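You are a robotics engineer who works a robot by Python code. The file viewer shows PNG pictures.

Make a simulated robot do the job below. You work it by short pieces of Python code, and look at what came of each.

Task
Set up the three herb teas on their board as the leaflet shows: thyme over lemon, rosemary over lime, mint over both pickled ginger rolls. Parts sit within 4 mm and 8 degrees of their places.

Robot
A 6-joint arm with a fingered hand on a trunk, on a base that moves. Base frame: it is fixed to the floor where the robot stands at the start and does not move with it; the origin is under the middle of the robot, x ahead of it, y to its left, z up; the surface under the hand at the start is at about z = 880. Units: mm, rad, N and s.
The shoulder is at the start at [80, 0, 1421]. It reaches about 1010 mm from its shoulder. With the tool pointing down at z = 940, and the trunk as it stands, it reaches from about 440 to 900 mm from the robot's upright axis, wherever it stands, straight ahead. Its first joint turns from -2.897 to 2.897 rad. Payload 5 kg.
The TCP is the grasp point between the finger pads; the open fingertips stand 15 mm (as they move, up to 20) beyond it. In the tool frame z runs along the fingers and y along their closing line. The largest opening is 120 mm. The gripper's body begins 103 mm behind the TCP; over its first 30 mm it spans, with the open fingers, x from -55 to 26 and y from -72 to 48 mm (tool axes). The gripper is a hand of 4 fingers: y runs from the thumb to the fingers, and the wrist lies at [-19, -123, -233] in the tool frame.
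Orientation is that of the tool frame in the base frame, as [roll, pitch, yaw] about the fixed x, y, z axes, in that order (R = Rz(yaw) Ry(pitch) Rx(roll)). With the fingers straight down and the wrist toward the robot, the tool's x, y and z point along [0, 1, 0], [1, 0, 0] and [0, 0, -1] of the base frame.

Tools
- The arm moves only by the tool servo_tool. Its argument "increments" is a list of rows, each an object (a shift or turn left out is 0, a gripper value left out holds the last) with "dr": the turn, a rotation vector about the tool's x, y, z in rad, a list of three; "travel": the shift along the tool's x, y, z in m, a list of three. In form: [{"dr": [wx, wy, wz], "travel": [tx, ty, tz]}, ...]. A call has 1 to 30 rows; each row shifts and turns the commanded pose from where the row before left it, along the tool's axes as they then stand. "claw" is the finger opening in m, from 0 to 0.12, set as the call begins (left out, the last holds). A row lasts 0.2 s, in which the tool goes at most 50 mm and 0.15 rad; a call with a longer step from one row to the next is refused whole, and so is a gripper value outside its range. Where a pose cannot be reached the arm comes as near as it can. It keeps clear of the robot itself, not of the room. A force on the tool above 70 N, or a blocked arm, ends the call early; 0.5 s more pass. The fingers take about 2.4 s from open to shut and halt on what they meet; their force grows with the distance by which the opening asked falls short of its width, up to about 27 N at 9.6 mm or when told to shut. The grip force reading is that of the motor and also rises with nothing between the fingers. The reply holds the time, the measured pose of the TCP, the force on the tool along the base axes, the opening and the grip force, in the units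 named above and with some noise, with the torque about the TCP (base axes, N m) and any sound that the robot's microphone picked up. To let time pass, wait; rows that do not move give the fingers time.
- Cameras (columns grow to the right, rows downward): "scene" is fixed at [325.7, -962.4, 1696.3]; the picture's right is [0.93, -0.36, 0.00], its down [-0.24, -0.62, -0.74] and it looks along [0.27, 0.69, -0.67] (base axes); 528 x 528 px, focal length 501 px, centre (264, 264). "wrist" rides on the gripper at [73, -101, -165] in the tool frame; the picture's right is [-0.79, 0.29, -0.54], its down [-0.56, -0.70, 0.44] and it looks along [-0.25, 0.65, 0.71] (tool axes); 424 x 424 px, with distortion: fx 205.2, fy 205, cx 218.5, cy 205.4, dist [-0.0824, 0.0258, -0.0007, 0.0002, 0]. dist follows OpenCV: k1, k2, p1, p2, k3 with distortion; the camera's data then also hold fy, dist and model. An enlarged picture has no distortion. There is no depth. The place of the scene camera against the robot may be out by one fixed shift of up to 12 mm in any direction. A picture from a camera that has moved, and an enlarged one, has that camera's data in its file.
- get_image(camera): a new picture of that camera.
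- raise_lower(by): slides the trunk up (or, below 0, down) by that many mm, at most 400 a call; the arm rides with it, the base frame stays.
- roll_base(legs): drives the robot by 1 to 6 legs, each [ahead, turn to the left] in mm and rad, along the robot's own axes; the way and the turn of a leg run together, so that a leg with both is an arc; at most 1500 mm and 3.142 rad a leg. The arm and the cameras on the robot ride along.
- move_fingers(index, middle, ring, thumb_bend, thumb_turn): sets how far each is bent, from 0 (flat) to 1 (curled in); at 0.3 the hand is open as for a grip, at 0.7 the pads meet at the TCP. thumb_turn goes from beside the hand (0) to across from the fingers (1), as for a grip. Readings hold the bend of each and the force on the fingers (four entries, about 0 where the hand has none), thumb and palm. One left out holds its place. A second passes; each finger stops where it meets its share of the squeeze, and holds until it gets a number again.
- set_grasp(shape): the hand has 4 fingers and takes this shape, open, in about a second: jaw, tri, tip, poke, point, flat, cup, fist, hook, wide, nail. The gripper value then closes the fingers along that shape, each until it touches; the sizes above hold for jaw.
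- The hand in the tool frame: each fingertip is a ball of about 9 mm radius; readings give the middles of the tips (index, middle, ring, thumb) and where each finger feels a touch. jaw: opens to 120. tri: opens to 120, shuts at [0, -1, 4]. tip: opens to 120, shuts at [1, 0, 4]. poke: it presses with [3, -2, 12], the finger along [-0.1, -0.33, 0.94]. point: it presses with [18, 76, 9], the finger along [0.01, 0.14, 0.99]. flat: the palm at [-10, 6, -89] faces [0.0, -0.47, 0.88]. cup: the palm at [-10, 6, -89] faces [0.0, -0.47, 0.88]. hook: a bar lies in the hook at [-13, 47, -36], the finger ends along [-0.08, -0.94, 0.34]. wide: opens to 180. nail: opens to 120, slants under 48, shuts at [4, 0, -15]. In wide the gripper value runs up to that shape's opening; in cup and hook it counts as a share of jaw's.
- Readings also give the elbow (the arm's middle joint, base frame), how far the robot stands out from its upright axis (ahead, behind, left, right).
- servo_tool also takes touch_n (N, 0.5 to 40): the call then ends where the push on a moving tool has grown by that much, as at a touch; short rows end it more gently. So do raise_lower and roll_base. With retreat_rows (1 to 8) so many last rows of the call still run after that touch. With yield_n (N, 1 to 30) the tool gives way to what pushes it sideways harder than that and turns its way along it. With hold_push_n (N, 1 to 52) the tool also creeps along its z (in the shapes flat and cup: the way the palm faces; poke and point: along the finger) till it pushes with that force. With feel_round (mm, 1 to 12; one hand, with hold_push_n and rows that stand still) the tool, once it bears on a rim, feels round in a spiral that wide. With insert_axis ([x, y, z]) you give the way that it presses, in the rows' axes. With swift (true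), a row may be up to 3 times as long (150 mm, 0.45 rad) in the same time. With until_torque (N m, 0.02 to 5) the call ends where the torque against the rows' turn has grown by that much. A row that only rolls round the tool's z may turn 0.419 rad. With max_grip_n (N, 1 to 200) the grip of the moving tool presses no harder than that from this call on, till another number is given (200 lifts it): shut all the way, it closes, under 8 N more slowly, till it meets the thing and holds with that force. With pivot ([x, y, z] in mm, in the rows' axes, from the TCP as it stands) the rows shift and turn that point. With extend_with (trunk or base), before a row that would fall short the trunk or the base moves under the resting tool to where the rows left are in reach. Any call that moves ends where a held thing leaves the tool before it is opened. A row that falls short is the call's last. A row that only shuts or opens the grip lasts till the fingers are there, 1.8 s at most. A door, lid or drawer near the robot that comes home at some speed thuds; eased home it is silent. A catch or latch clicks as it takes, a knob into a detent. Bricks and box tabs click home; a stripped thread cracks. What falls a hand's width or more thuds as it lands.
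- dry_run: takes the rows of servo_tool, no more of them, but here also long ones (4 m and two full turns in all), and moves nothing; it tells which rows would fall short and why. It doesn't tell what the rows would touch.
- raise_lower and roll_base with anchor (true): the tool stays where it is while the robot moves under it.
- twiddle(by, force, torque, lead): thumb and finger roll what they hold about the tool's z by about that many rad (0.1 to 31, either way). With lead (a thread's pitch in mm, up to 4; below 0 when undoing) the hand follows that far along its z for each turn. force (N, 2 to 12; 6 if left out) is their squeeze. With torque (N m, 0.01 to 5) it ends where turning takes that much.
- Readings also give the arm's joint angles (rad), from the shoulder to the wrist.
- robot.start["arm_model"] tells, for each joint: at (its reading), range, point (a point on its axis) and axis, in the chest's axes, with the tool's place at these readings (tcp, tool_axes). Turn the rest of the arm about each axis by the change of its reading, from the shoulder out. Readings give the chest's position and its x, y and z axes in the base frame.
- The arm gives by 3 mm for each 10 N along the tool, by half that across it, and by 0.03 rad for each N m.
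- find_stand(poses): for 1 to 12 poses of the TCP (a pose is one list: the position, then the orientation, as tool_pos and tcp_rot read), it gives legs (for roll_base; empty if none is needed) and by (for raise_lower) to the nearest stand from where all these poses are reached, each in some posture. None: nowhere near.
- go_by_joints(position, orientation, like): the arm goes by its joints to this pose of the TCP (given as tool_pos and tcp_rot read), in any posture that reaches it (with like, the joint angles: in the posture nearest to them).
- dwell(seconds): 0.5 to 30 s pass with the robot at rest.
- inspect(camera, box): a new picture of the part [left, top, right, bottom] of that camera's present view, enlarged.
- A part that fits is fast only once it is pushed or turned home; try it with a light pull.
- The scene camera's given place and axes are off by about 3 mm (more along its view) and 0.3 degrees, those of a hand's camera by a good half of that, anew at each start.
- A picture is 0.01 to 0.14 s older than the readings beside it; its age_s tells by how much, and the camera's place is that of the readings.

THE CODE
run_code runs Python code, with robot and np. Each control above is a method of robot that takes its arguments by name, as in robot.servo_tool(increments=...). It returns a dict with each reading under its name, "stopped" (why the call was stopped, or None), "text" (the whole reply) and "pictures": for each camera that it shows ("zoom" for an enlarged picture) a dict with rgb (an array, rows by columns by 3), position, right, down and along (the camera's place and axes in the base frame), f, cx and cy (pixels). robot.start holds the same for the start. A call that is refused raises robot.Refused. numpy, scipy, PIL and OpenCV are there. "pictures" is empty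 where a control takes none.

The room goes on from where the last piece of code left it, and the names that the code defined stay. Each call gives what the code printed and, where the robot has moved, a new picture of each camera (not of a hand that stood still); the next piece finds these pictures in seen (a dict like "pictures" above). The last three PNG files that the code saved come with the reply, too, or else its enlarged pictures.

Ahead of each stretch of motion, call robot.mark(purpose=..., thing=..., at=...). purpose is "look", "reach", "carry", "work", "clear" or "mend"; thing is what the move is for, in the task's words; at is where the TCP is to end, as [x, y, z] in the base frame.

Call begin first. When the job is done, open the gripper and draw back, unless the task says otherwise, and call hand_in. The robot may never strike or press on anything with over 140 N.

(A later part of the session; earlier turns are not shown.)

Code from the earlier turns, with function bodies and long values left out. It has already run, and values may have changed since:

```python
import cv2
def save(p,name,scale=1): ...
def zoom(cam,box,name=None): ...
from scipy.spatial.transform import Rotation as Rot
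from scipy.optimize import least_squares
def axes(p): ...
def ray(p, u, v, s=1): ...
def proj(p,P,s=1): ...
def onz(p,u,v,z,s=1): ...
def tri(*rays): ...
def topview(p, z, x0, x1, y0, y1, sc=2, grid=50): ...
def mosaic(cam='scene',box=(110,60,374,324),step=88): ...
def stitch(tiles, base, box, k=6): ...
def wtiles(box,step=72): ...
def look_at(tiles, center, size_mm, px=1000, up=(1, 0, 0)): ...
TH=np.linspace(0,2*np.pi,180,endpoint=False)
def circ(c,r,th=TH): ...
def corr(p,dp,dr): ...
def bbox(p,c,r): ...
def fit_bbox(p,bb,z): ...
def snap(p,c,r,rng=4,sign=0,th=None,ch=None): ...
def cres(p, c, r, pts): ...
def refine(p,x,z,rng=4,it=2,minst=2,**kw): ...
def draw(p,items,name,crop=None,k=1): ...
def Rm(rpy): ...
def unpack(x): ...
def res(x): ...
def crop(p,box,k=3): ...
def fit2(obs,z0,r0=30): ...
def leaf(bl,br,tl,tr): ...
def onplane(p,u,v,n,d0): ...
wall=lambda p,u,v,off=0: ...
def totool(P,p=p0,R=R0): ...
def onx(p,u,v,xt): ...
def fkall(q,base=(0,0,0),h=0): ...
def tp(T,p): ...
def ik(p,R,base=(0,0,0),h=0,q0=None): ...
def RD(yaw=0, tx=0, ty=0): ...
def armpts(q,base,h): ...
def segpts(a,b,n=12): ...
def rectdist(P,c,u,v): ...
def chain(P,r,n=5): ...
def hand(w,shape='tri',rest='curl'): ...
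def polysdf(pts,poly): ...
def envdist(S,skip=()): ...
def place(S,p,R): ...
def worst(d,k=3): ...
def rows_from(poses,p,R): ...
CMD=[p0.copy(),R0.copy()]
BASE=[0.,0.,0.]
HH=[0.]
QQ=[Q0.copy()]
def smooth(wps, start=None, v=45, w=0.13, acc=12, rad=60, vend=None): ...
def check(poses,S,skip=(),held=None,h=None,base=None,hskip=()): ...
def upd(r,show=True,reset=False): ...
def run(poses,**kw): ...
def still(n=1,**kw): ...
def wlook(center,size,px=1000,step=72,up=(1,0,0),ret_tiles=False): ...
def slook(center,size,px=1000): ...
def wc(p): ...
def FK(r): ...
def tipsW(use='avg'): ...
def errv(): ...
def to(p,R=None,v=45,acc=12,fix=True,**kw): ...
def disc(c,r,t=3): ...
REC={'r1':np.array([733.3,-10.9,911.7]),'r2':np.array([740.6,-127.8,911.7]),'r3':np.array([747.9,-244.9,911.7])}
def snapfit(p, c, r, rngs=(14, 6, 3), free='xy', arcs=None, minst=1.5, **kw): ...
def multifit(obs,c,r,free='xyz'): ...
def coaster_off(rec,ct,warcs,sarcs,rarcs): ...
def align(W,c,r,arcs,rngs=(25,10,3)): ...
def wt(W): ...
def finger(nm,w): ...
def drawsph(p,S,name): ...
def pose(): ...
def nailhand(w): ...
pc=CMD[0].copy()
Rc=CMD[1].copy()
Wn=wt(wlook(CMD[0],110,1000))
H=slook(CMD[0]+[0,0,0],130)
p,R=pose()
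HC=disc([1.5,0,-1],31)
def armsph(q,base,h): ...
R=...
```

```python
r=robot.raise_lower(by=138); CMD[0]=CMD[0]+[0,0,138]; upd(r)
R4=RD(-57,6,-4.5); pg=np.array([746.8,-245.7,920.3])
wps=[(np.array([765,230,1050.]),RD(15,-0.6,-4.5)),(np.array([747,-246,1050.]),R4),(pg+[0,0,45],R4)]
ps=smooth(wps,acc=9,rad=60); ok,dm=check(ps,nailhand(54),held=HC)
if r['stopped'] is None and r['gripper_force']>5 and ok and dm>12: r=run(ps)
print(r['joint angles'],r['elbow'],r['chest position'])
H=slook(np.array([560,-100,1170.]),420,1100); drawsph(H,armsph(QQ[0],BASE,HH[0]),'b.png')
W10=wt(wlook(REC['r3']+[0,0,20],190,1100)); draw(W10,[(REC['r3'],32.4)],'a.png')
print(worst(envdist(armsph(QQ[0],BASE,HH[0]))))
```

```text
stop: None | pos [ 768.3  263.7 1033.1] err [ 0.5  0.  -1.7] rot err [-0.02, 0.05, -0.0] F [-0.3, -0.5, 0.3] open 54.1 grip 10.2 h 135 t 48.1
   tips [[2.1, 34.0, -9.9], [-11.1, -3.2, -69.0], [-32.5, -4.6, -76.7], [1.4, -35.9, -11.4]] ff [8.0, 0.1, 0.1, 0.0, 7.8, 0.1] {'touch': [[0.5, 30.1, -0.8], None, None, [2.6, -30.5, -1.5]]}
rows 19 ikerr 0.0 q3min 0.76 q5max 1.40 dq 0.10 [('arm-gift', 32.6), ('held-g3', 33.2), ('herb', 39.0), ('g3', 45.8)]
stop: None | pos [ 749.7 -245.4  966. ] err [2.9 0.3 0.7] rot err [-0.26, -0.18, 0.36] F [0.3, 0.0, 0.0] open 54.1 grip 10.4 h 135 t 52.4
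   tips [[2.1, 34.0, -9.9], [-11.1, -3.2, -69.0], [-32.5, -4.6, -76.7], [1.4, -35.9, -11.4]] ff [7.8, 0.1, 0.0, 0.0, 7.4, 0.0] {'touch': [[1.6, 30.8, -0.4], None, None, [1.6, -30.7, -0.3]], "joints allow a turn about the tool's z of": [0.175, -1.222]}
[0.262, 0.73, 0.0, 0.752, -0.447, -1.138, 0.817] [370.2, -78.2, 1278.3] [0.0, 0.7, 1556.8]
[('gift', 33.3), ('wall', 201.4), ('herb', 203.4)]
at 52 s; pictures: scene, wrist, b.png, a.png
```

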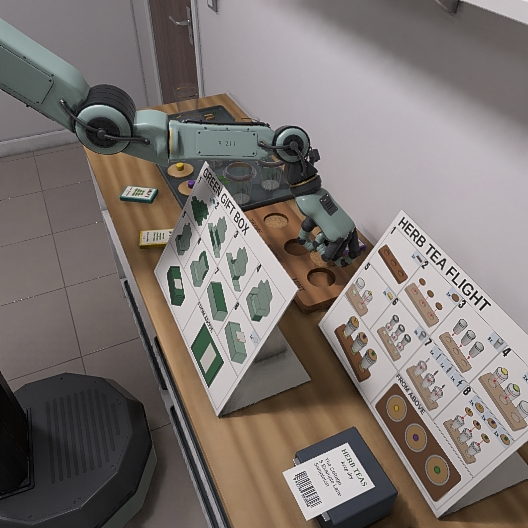

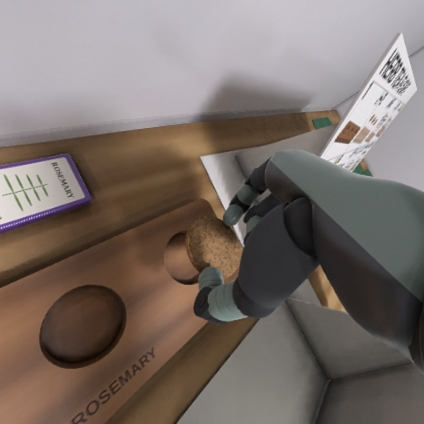

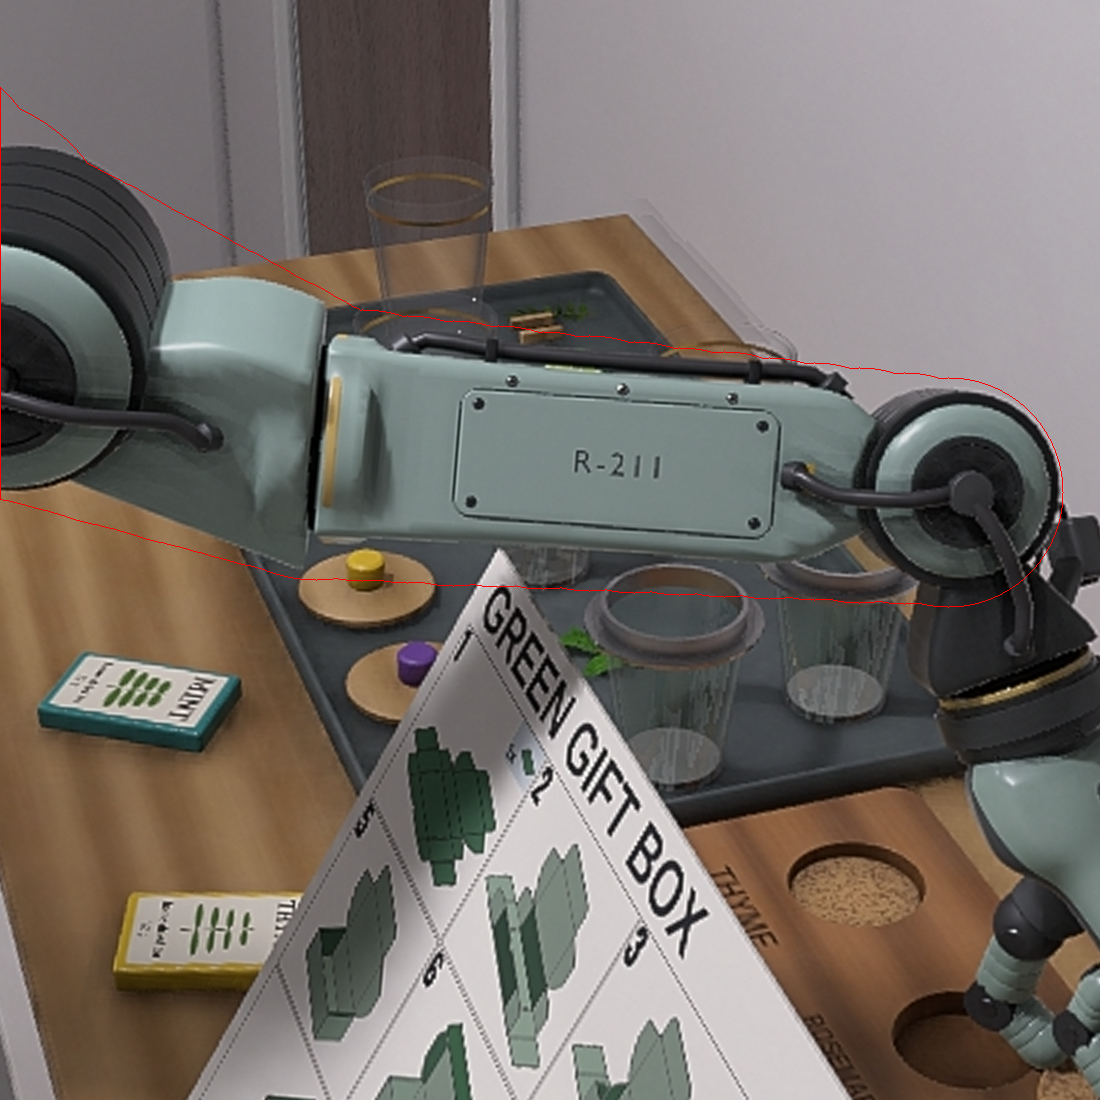

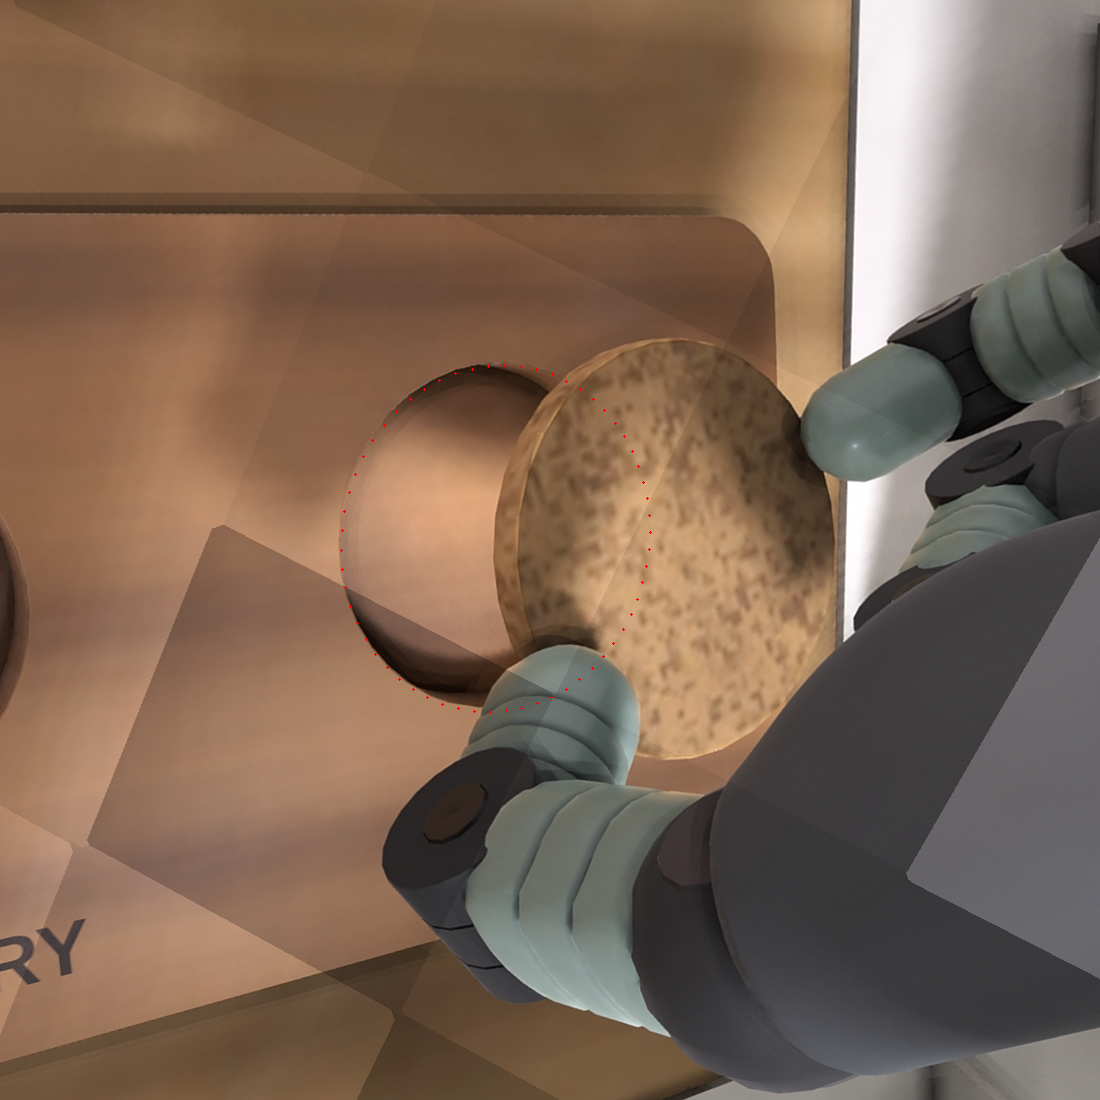

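```python
def rotcam(p,c,rv):
    R=Rot.from_rotvec([rv[0],rv[1],0]).as_matrix().T; q=dict(p); A=axes(p)
    q['position']=np.array(c)+R@(np.array(p['position'])-c); q['right'],q['down'],q['along']=R@A[0],R@A[1],R@A[2]; return q
def tiltfit(obs,c,r,rv=(0,0),fitr=False,prior=None):
    def f(x):
        rr=x[5] if fitr else r
        o=[cres(rotcam(p,x[:3],x[3:5]),x[:3],rr,np.array(pts,float)) for p,pts in obs]
        if prior is not None: o.append((x[:3]-prior[0])/prior[1])
        return np.concatenate(o)
    s=least_squares(f,np.r_[c,rv,[r] if fitr else []],loss='soft_l1',x_scale=[1,1,1,.02,.02]+([1] if fitr else [])); return s.x,round(float(s.fun.std()),2)
def tiltsnap(obs,x,r,rngs=(8,4),**kw):
    for rg in rngs:
        o=[]
        for p,arcs in obs:
            th=np.radians(np.concatenate([np.arange(a,b,1.5) for a,b in arcs]))
            pts,stg=snap(rotcam(p,x[:3],x[3:5]),x[:3],r,rg,th=th); o.append((p,pts[stg>1.2]))
        x,e=tiltfit(o,x[:3],r,x[3:5],**kw)
    return x,e
def drawt(p,x,r,name,extra=()):
    im=dict(p); im['rgb']=p['rgb'].copy()
    for u,v in proj(rotcam(p,x[:3],x[3:5]),circ(x[:3],r,TH[::3])): cv2.circle(im['rgb'],(int(u),int(v)),1,(0,255,255),-1)
    draw(im,list(extra),name)
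H=slook(REC['r3']+[0,0,30],170); save(H,'b.png')
W10a=align(W10,REC['r3'],32.4,[(0,180)],rngs=(10,5,3))
pw=[(690,340),(740,352),(780,392),(826,490),(833,540),(832,600),(770,718),(730,748),(690,759),(650,755),(518,560),(522,620),(527,490),(550,420),(590,372),(640,345)]
p,R=pose(); x,e=tiltfit([(W10a,pw)],p+[0,0,3],30.9,(-0.09,-0.05)); print(x[:3],np.degrees(x[3:]),e,totool(x[:3],p,R))
drawt(H,x,30.9,'b.png',[(REC['r3'],32.4)])
```

```text
align [-0.7 -0.3  0. ] (108, 120, 0.76)
[ 751.4 -244.1  972.2] [6.6 5.3] 2.04 [ 1.6 -0.7 -6.3]
at 52 s; pictures: b.png
```

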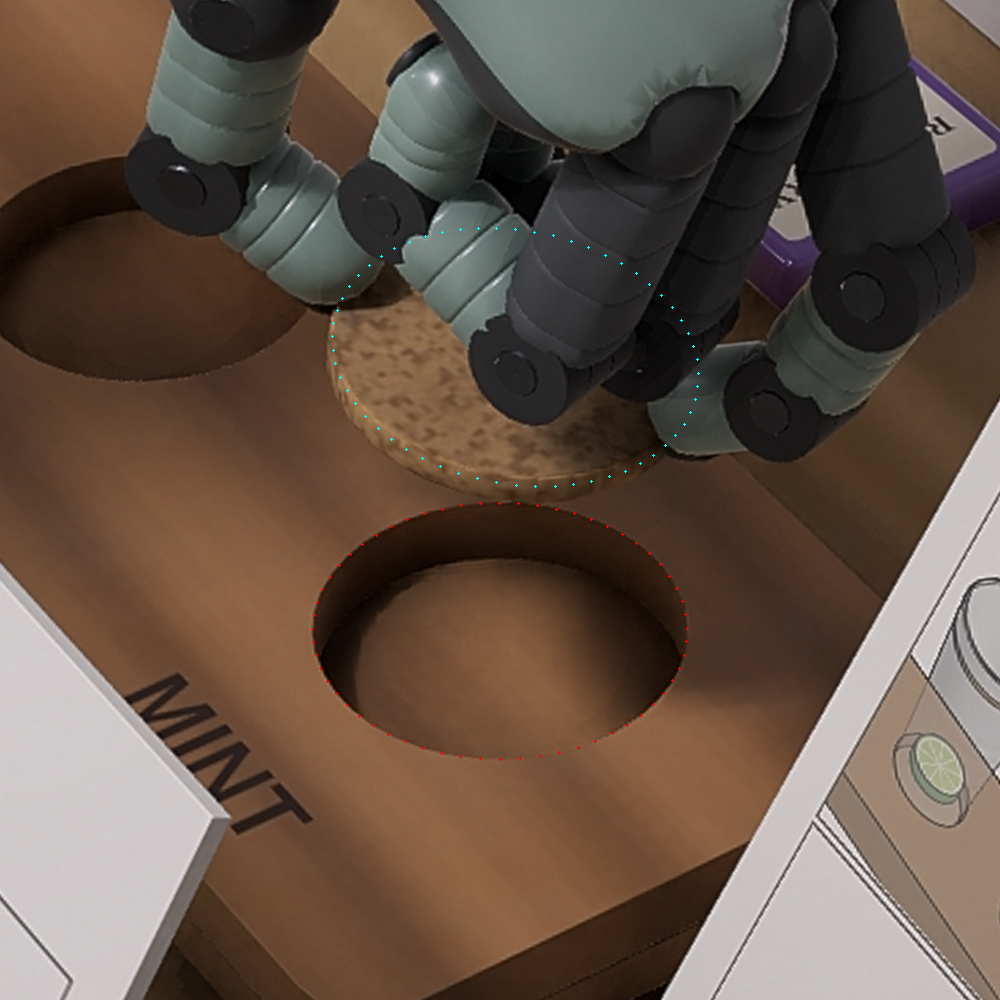

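```python
ps_=[(329,335),(338,378),(365,418),(410,450),(470,471),(540,478),(600,470),(650,453)]
x,e=tiltfit([(W10a,pw),(H,ps_)],x[:3],30.9,x[3:5]); p,R=pose(); print(x[:3],np.degrees(x[3:]),e,totool(x[:3],p,R))
nrm=Rot.from_rotvec([x[3],x[4],0]).apply([0,0,1]); cb=x[:3]-5*nrm; ct_b=totool(cb,p,R); print('bottom centre',cb,ct_b)
# bottom centre of the coaster 8 mm over the board
tgt=np.array([747.9,-244.9,911.7+9])-(cb-p); print(tgt)
ps=smooth([(tgt-errv(),R4)],v=8,acc=4); ok,dm=check([(a+errv(),b) for a,b in ps],nailhand(54),held=HC)
print(robot.dry_run(increments=rows_from(ps,*CMD))['text'])
if ok and dm>12: r=run(ps,touch_n=3); print(r['joint angles'],r['chest position'],worst(envdist(armsph(QQ[0],BASE,HH[0])),1))
p,R=pose(); print('bottom centre',p+R@ct_b)
W11=wt(wlook(REC['r3']+[0,0,5],130,1000)); H=slook(REC['r3']+[0,0,10],130)
xx=np.r_[p+R@ct_b+5*nrm,x[3:5]]
drawt(W11,xx,30.9,'a.png',[(REC['r3'],32.4)]); drawt(H,xx,30.9,'b.png',[(REC['r3'],32.4)])
```

```text
[ 751.3 -243.3  973.1] [6.5 4.2] 2.22 [ 2.  -1.6 -7.1]
bottom centre [ 751.  -242.7  968.1] [ 2.4 -1.7 -2.2]
[ 746.6 -247.6  918.6]
rows 8 ikerr 0.0 q3min 0.43 q5max 1.13 dq 0.06 [('arm-gift', 17.4), ('herb', 35.9), ('held-herb', 67.5), ('gift', 83.5)]
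every row is in reach
fingertips at the last pose, as now bent (base frame): [[768.0, -276.0, 925.0], [744.0, -255.0, 988.0], [726.0, -266.0, 998.0], [729.0, -218.0, 933.0]]
stop: None | pos [ 747.9 -249.   919.1] err [ 4.2 -1.1  1.2] rot err [-0.29, -0.13, 0.41] F [0.4, -1.5, -0.4] open 54.1 grip 9.8 h 135 t 54.8
   tips [[2.1, 34.0, -9.9], [-11.1, -3.2, -69.0], [-32.5, -4.6, -76.7], [1.4, -35.9, -11.4]] ff [7.8, 0.0, 0.1, 0.0, 7.5, 0.0] {'touch': [[0.3, 31.0, -0.2], None, None, [1.5, -30.7, -1.3]], "joints allow a turn about the tool's z of": [0.0, -0.873]}
[0.265, 0.815, 0.0, 0.44, -0.508, -0.932, 0.934] [0.1, 0.7, 1556.8] [('gift', 16.2)]
bottom centre [ 749.2 -246.3  921.2]
at 55 s; pictures: scene, wrist, a.png, b.png
```

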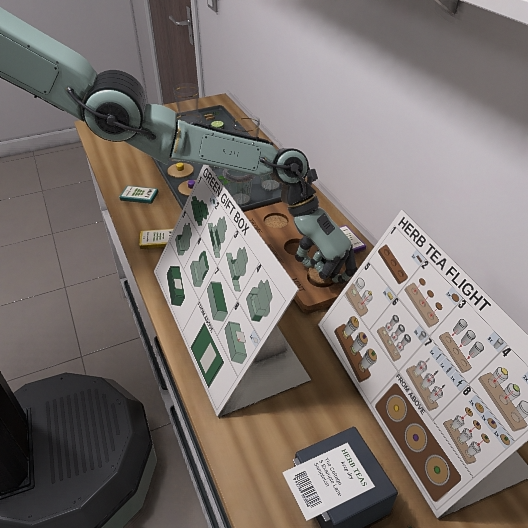

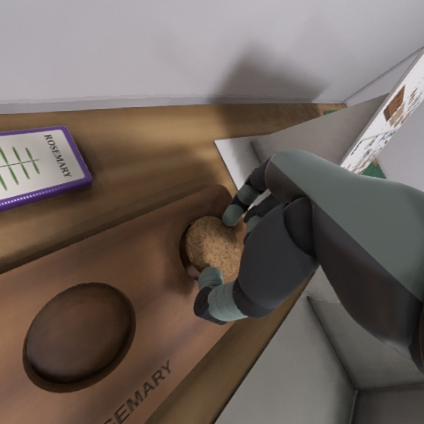

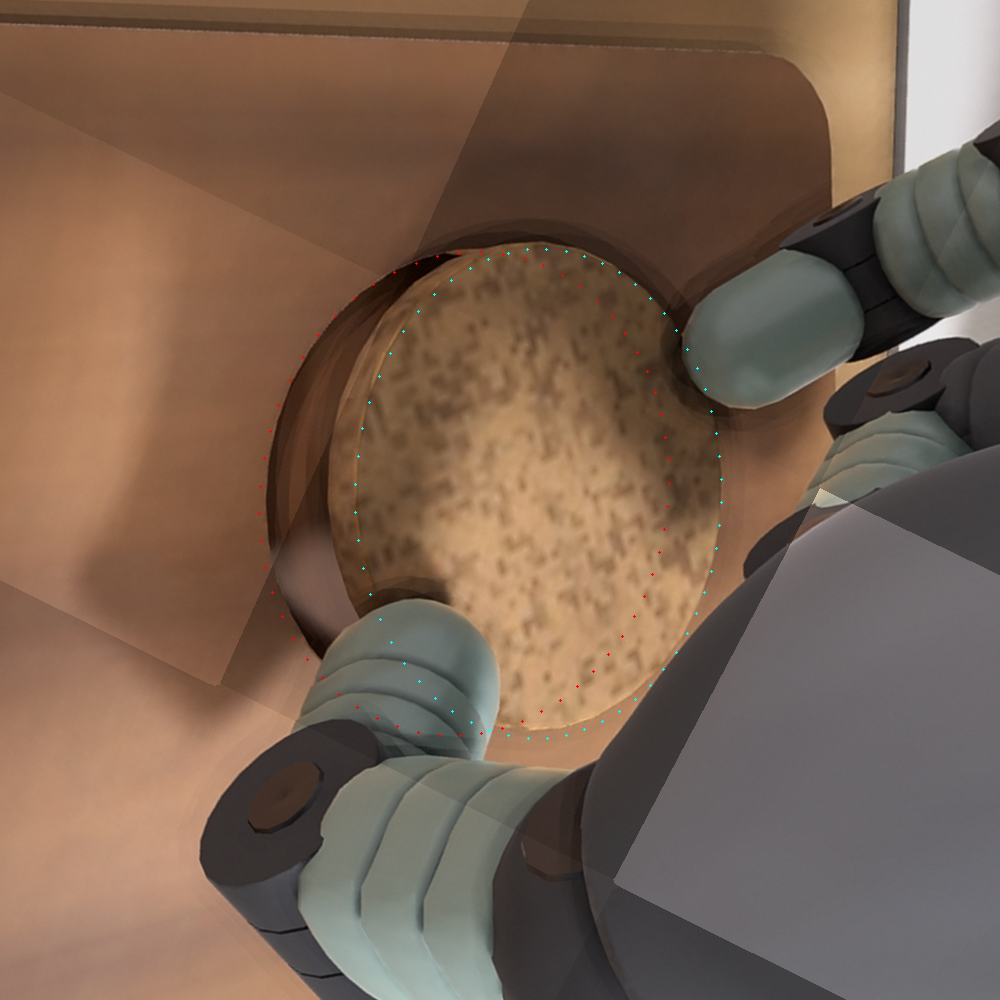

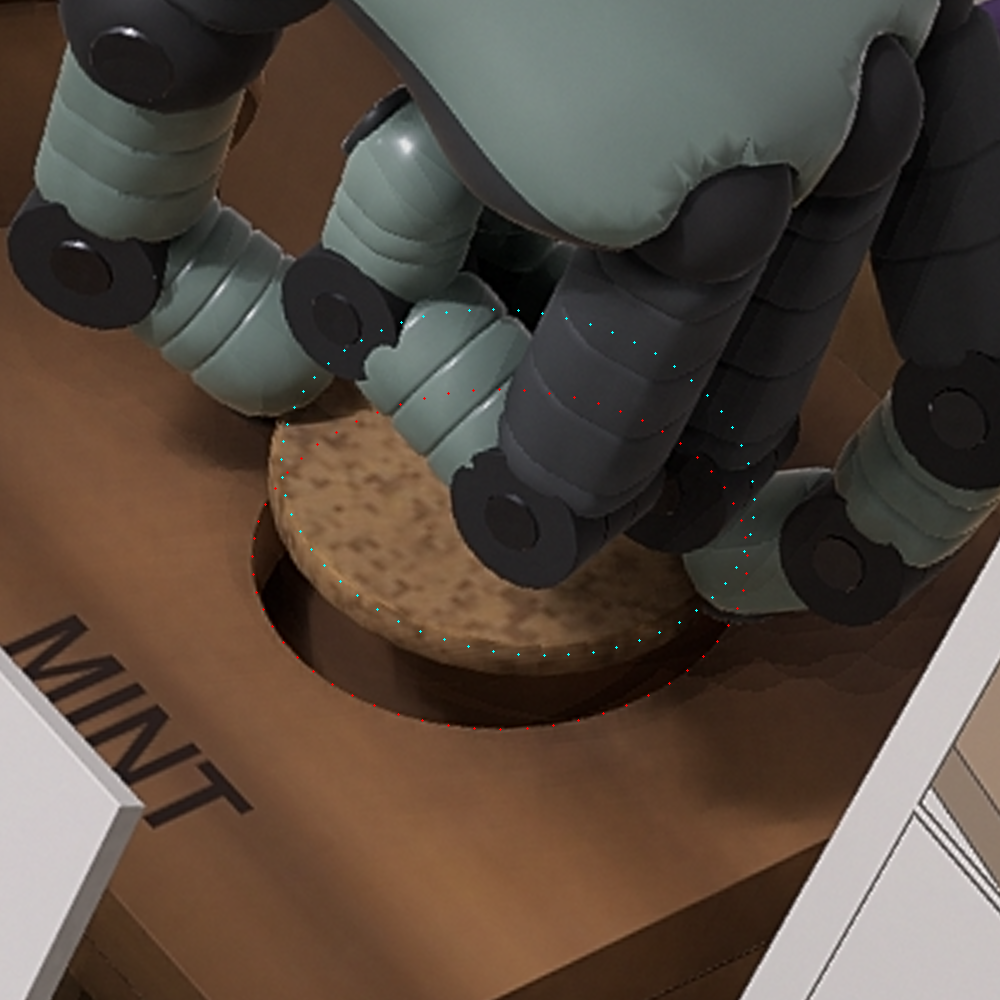

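```python
W11a=align(W11,REC['r3'],32.4,[(15,140)],rngs=(12,5,3))
pw=[(540,243),(600,256),(655,297),(718,440),(720,490),(714,560),(640,685),(590,718),(540,730),(505,727),(357,490),(362,570),(366,410),(400,328),(450,272)]
ps_=[(270,462),(280,515),(315,570),(370,610),(450,640),(540,649),(620,640),(690,612)]
x2,e=tiltfit([(W11a,pw),(H,ps_)],xx[:3],30.9,xx[3:5]); print(x2[:3],np.degrees(x2[3:]),e)
nrm=Rot.from_rotvec([x2[3],x2[4],0]).apply([0,0,1]); print('mid',x2[:3]-2.5*nrm-REC['r3'])
drawt(W11a,x2,30.9,'a.png',[(REC['r3'],32.4)]); drawt(H,x2,30.9,'b.png',[(REC['r3'],32.4)])
```

```text
align [-0.7  0.9  0. ] (66, 84, 0.54)
[ 749.6 -245.9  925.9] [6.1 2.9] 3.24
mid [ 1.6 -0.7 11.7]
at 55 s; pictures: a.png, b.png
```

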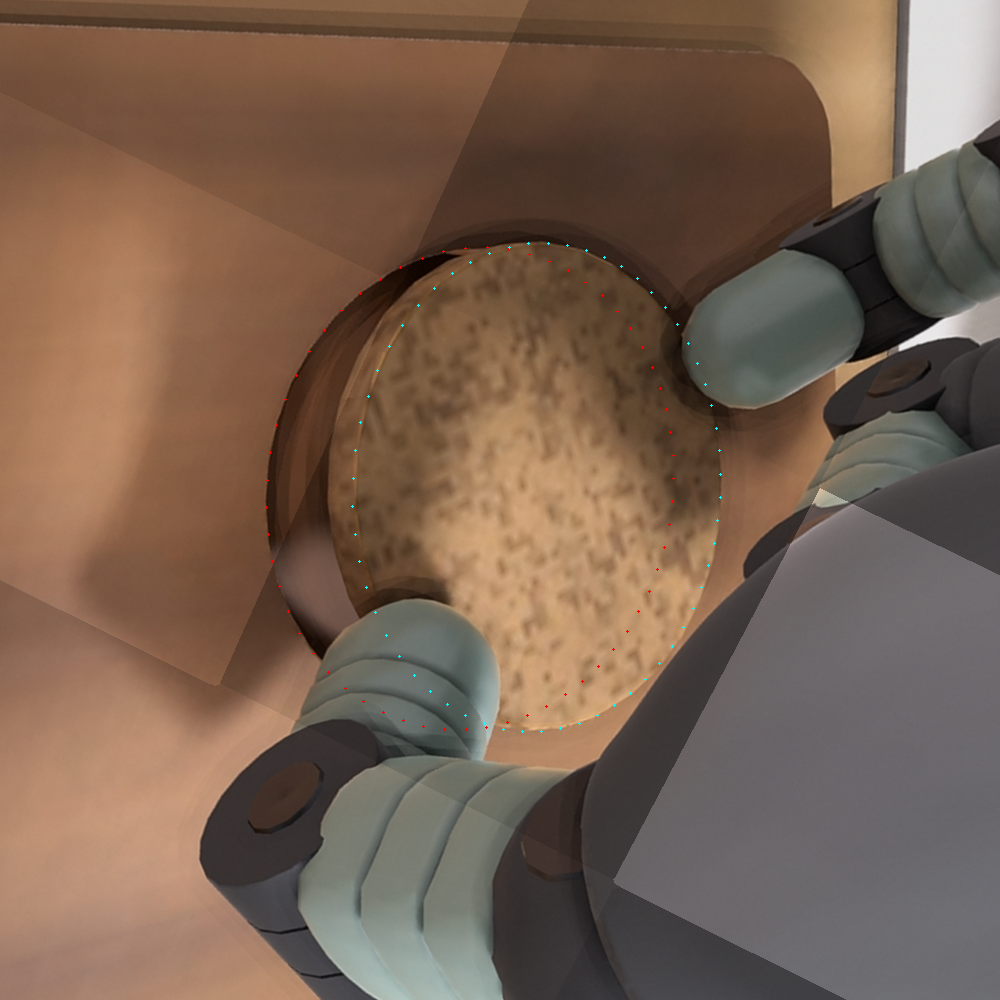

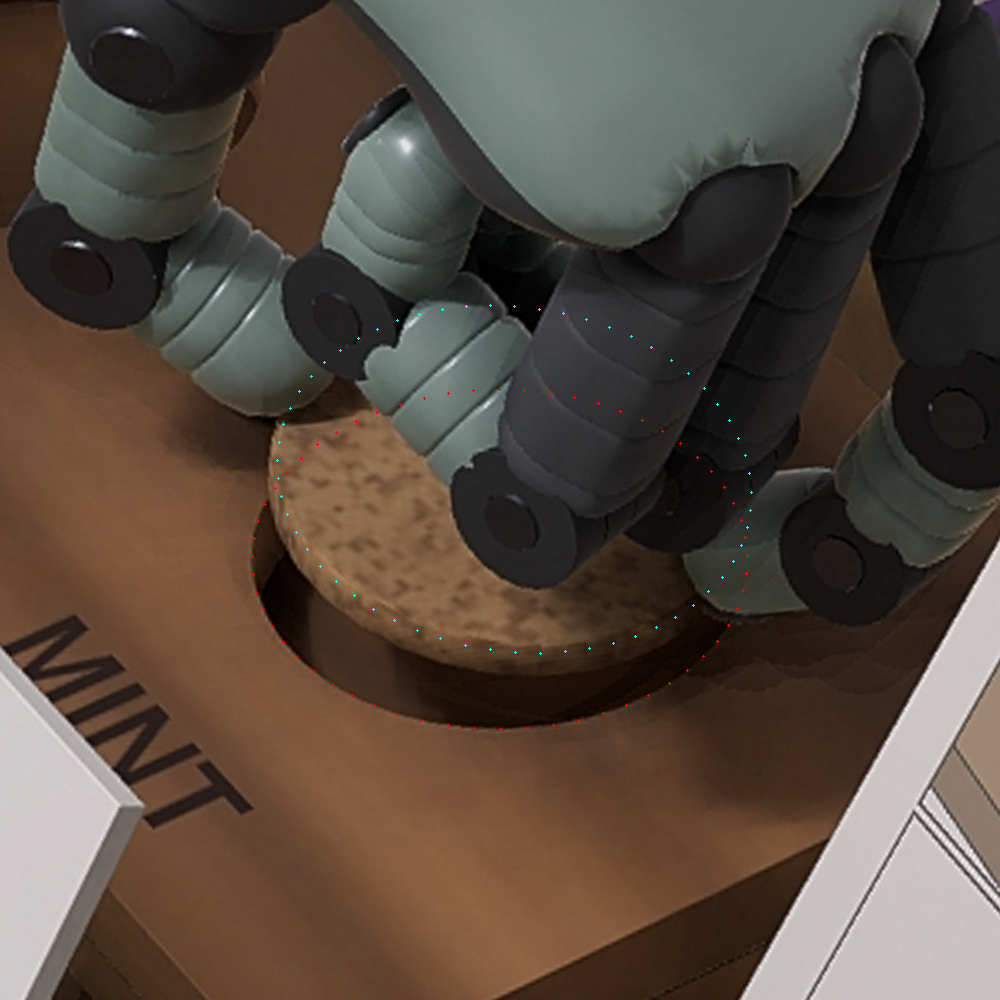

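```python
pb=pose()[0]
r=run([(CMD[0]+np.array([-1.3,0.9,-1.5])*k,R4) for k in (0.5,1,1)],touch_n=3)
print(pose()[0]-pb)
```

```text
stop: None | pos [ 744.7 -247.6  916.5] err [ 2.3 -0.6  0.1] rot err [-0.29, -0.13, 0.41] F [-0.1, 0.0, -0.6] open 54.1 grip 9.6 h 135 t 55.7
   tips [[2.1, 34.0, -9.9], [-11.1, -3.2, -69.0], [-32.5, -4.6, -76.7], [1.1, -36.4, -12.1]] ff [7.6, 0.0, 0.0, 0.0, 7.6, 0.1] {'touch': [[1.4, 30.7, -0.2], None, None, [1.7, -30.2, -1.4]], "joints allow a turn about the tool's z of": [0.0, -1.047]}
[-3.2  1.4 -2.6]
at 56 s; pictures: scene, wrist
```

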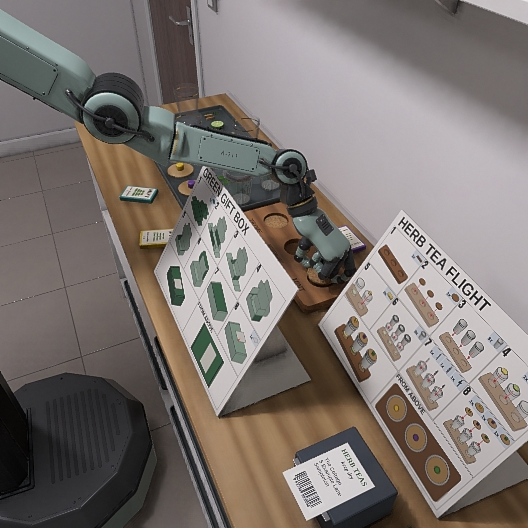

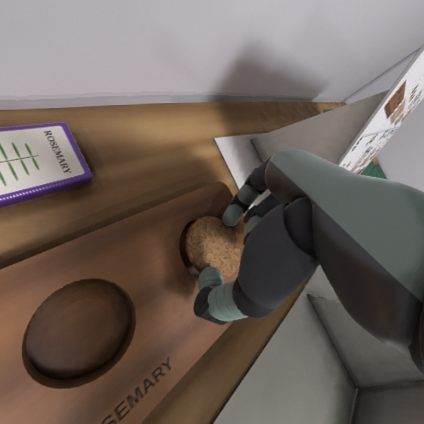

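```python
def transfer(Wa,pts,Wb):
    # pixels of a thing fixed in the hand, from one wrist picture to another
    out=[]
    for u,v in pts:
        o,d=ray(Wa,u,v); dt=Wa['tool'][1].T@d; out.append(proj(Wb,Wb['position']+Wb['tool'][1]@dt*200)[0])
    return out
W12=align(wt(wlook(REC['r3']+[0,0,5],130,1000)),REC['r3'],32.4,[(15,140)],rngs=(14,6,3)); H=slook(REC['r3']+[0,0,10],130)
x3=x2.copy(); x3[:3]+=W12['position']-W11a['position']; print('by the wrist camera',x3[:3]-2.5*nrm-REC['r3'])
drawt(W12,x3,30.9,'a.png',[(REC['r3'],32.4)]); drawt(H,x3,30.9,'b.png',[(REC['r3'],32.4)])
```

```text
align [-0.3 -0.2  0. ] (64, 84, 0.63)
by the wrist camera [-1.3 -0.4  9.1]
at 56 s; pictures: a.png, b.png
```

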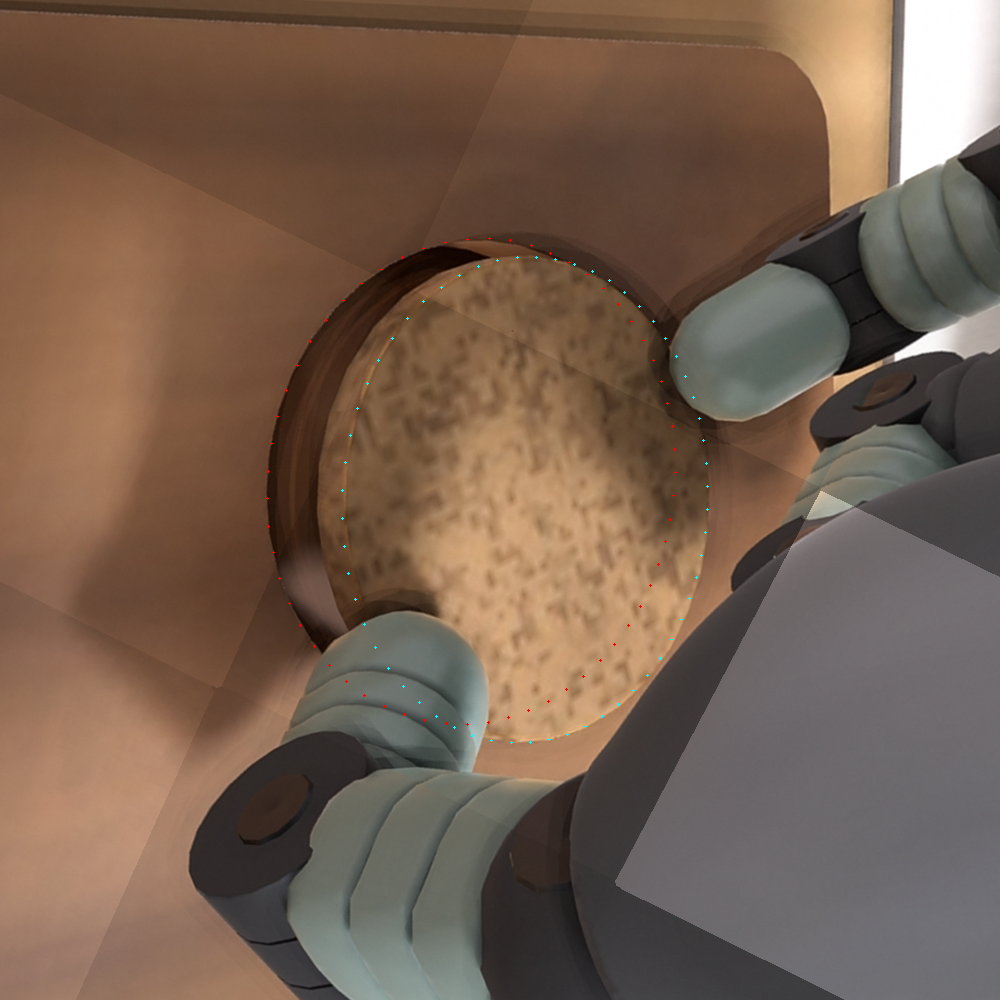

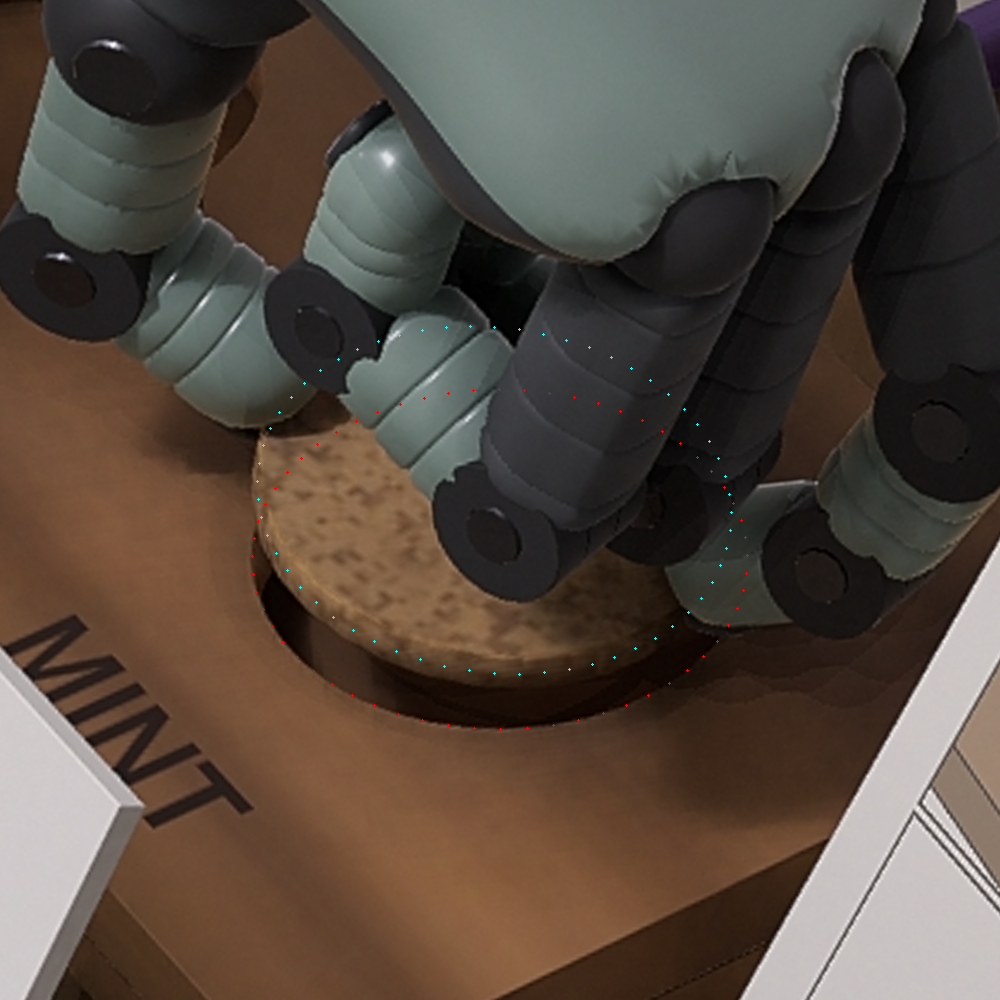

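```python
pb=pose()[0]
r=run([(CMD[0]+np.array([1.0,-0.2,0]),R4)]*2)
print(pose()[0]-pb)
W13=align(wt(wlook(REC['r3']+[0,0,5],130,1000)),REC['r3'],32.4,[(15,140)],rngs=(14,6,3))
x4=x2.copy(); x4[:3]+=W13['position']-W11a['position']; print('by the wrist camera',x4[:3]-2.5*nrm-REC['r3'])
H=slook(REC['r3']+[0,0,10],130); drawt(H,x4,30.9,'b.png',[(REC['r3'],32.4)])
```

```text
stop: None | pos [ 746.7 -248.4  917.6] err [ 3.3 -1.2  1.2] rot err [-0.29, -0.13, 0.41] F [-0.3, 0.2, -0.1] open 54.1 grip 9.9 h 135 t 56.3
   tips [[2.1, 34.0, -9.9], [-11.1, -3.2, -69.0], [-32.5, -4.6, -76.7], [1.1, -36.4, -12.1]] ff [7.7, 0.0, 0.1, 0.0, 7.5, 0.0] {'touch': [[1.2, 31.4, -1.0], None, None, [2.2, -31.5, -0.7]], "joints allow a turn about the tool's z of": [0.0, -0.873]}
[ 2.  -0.8  1.1]
align [-0.5  1.6  0. ] (70, 84, 0.65)
by the wrist camera [ 0.6  0.6 10.2]
at 56 s; pictures: scene, wrist, b.png
```

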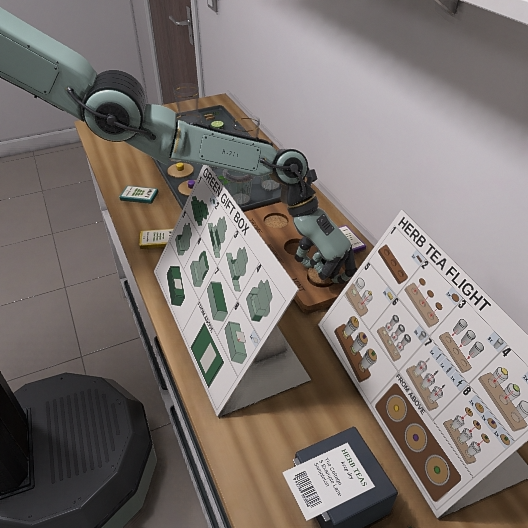

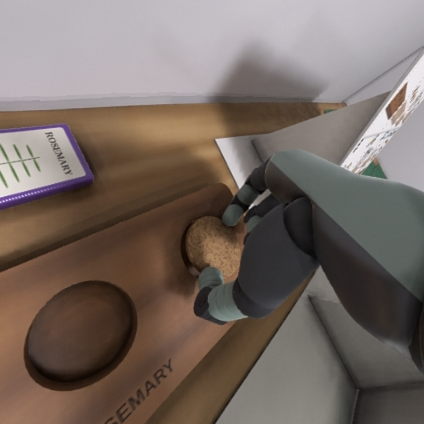

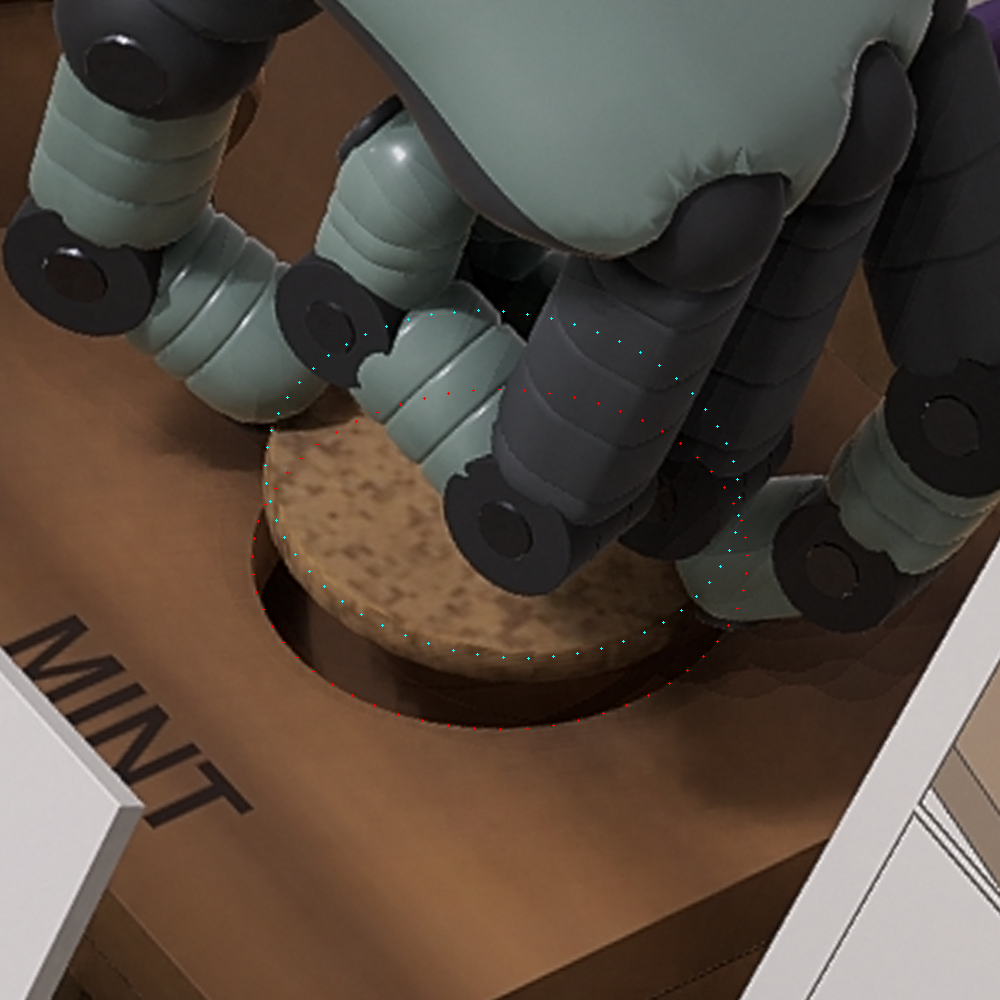

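```python
robot.mark(purpose='clear',thing='cork coaster',at=[747,-248,918])
r=still(1,claw=0.061)
W6=wt(wlook(REC['r3'],130,900)); save(W6,'a.png'); H=slook(REC['r3'],130,900); save(H,'b.png')
```

```text
stop: None | pos [ 745.1 -249.2  919.3] err [ 1.7 -2.   2.9] rot err [-0.38, -0.4, 0.43] F [-0.9, 1.1, 2.8] open 61.0 grip 0.0 h 135 t 57.6
   tips [[0.0, 38.2, -4.4], [-10.8, -4.9, -57.7], [-32.9, -7.6, -68.0], [1.3, -40.8, -5.3]] ff [2.5, 0.1, 0.0, 0.0, 0.0, 0.0] {'mean force': [-0.13, 0.17, 0.96], 'touch': [[3.9, 37.5, 5.9], None, None, None], "joints allow a turn about the tool's z of": [0.0, -0.873]}
at 58 s; pictures: scene, wrist, a.png, b.png
```

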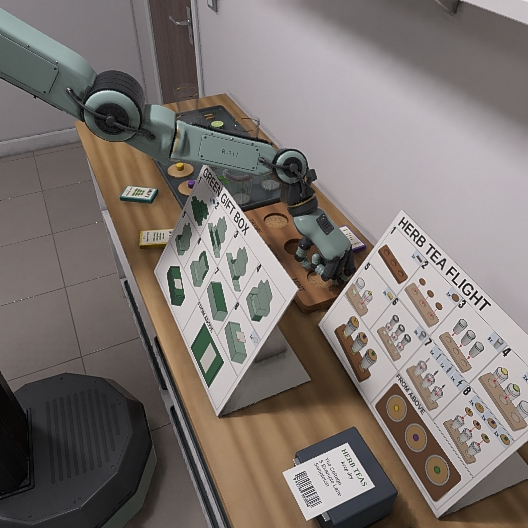

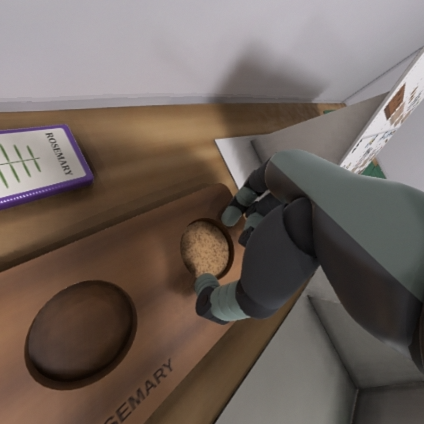

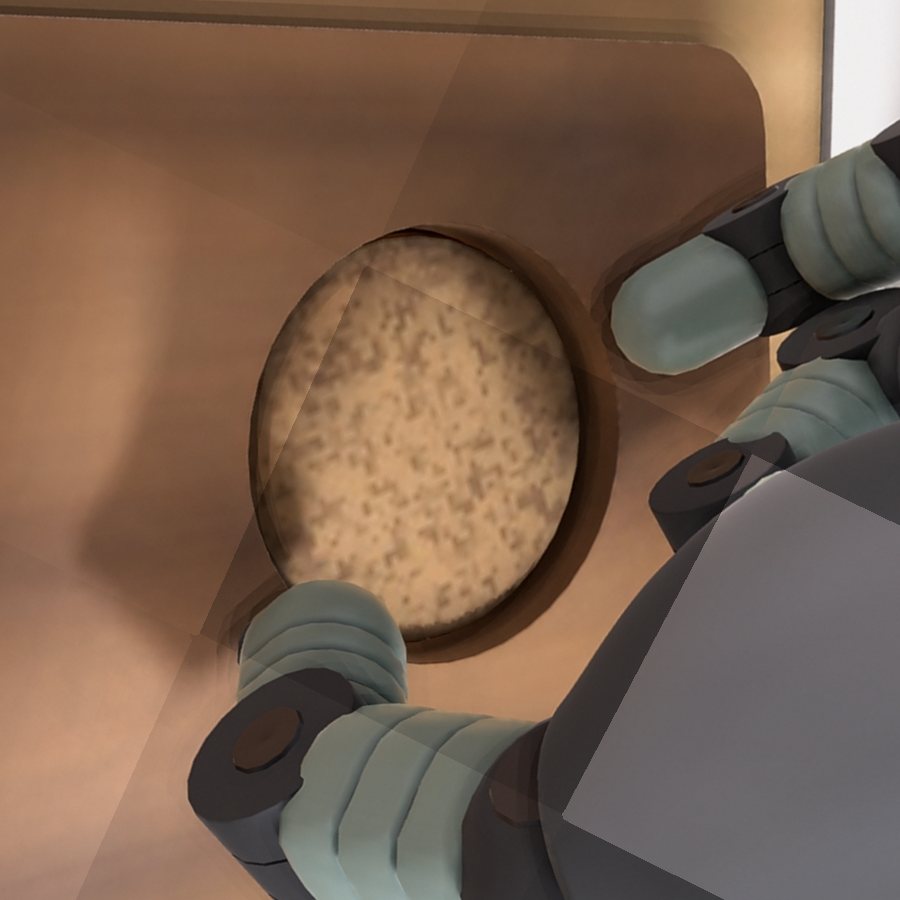

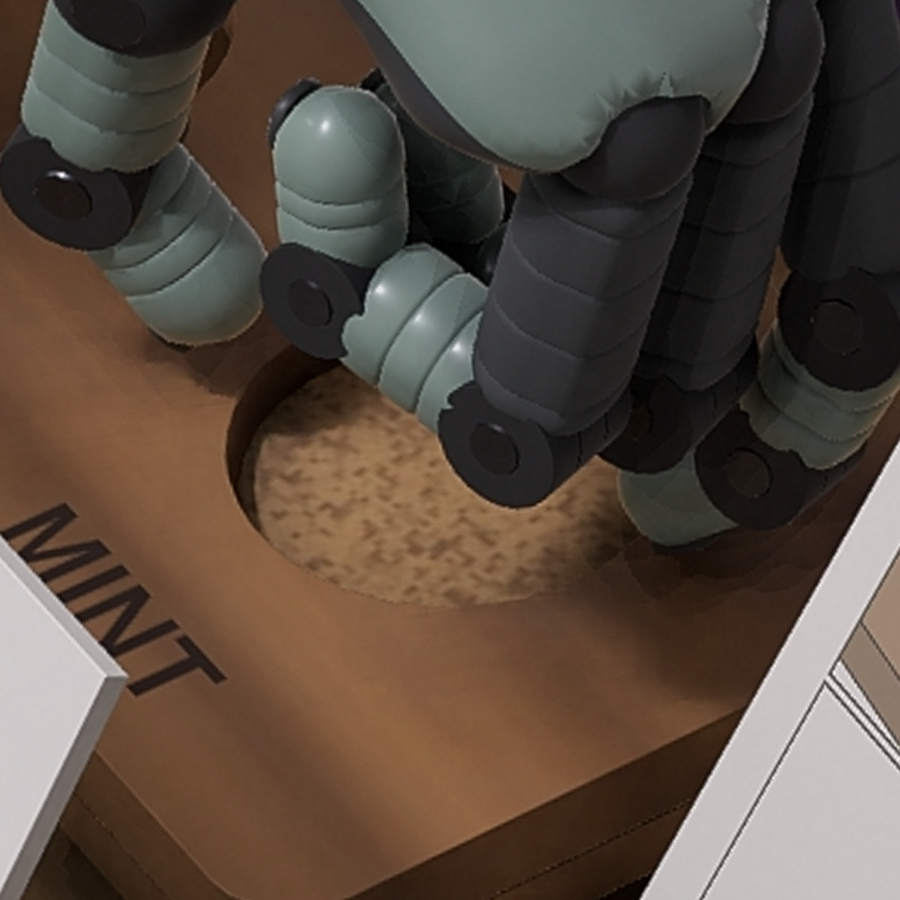

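```python
Wz=wt(wlook(REC['r3'],85,1100)); Wz=align(Wz,REC['r3'],32.4,[(-180,100)],rngs=(25,10,3)); save(Wz,'a.png')
pw=[(420,236),(480,250),(530,290),(566,350),(579,420),(570,500),(540,565),(490,615),(440,635),(330,272),(290,335),(272,420),(278,500)]
W6a=dict(W6); W6a['position']=Wz['position']
x,e=tiltfit([(W6a,pw)],REC['r3']-[0,0,4],30.9,(0.1,0.05)); print(x[:3]-REC['r3'],np.degrees(x[3:]),e)
drawt(H,x,30.9,'b.png',[(REC['r3'],32.4)])
```

```text
align [1. 3. 0.] (133, 187, 0.67)
[  0.3  -5.7 -11.9] [6.5 4.2] 1.37
at 58 s; pictures: a.png, b.png
```

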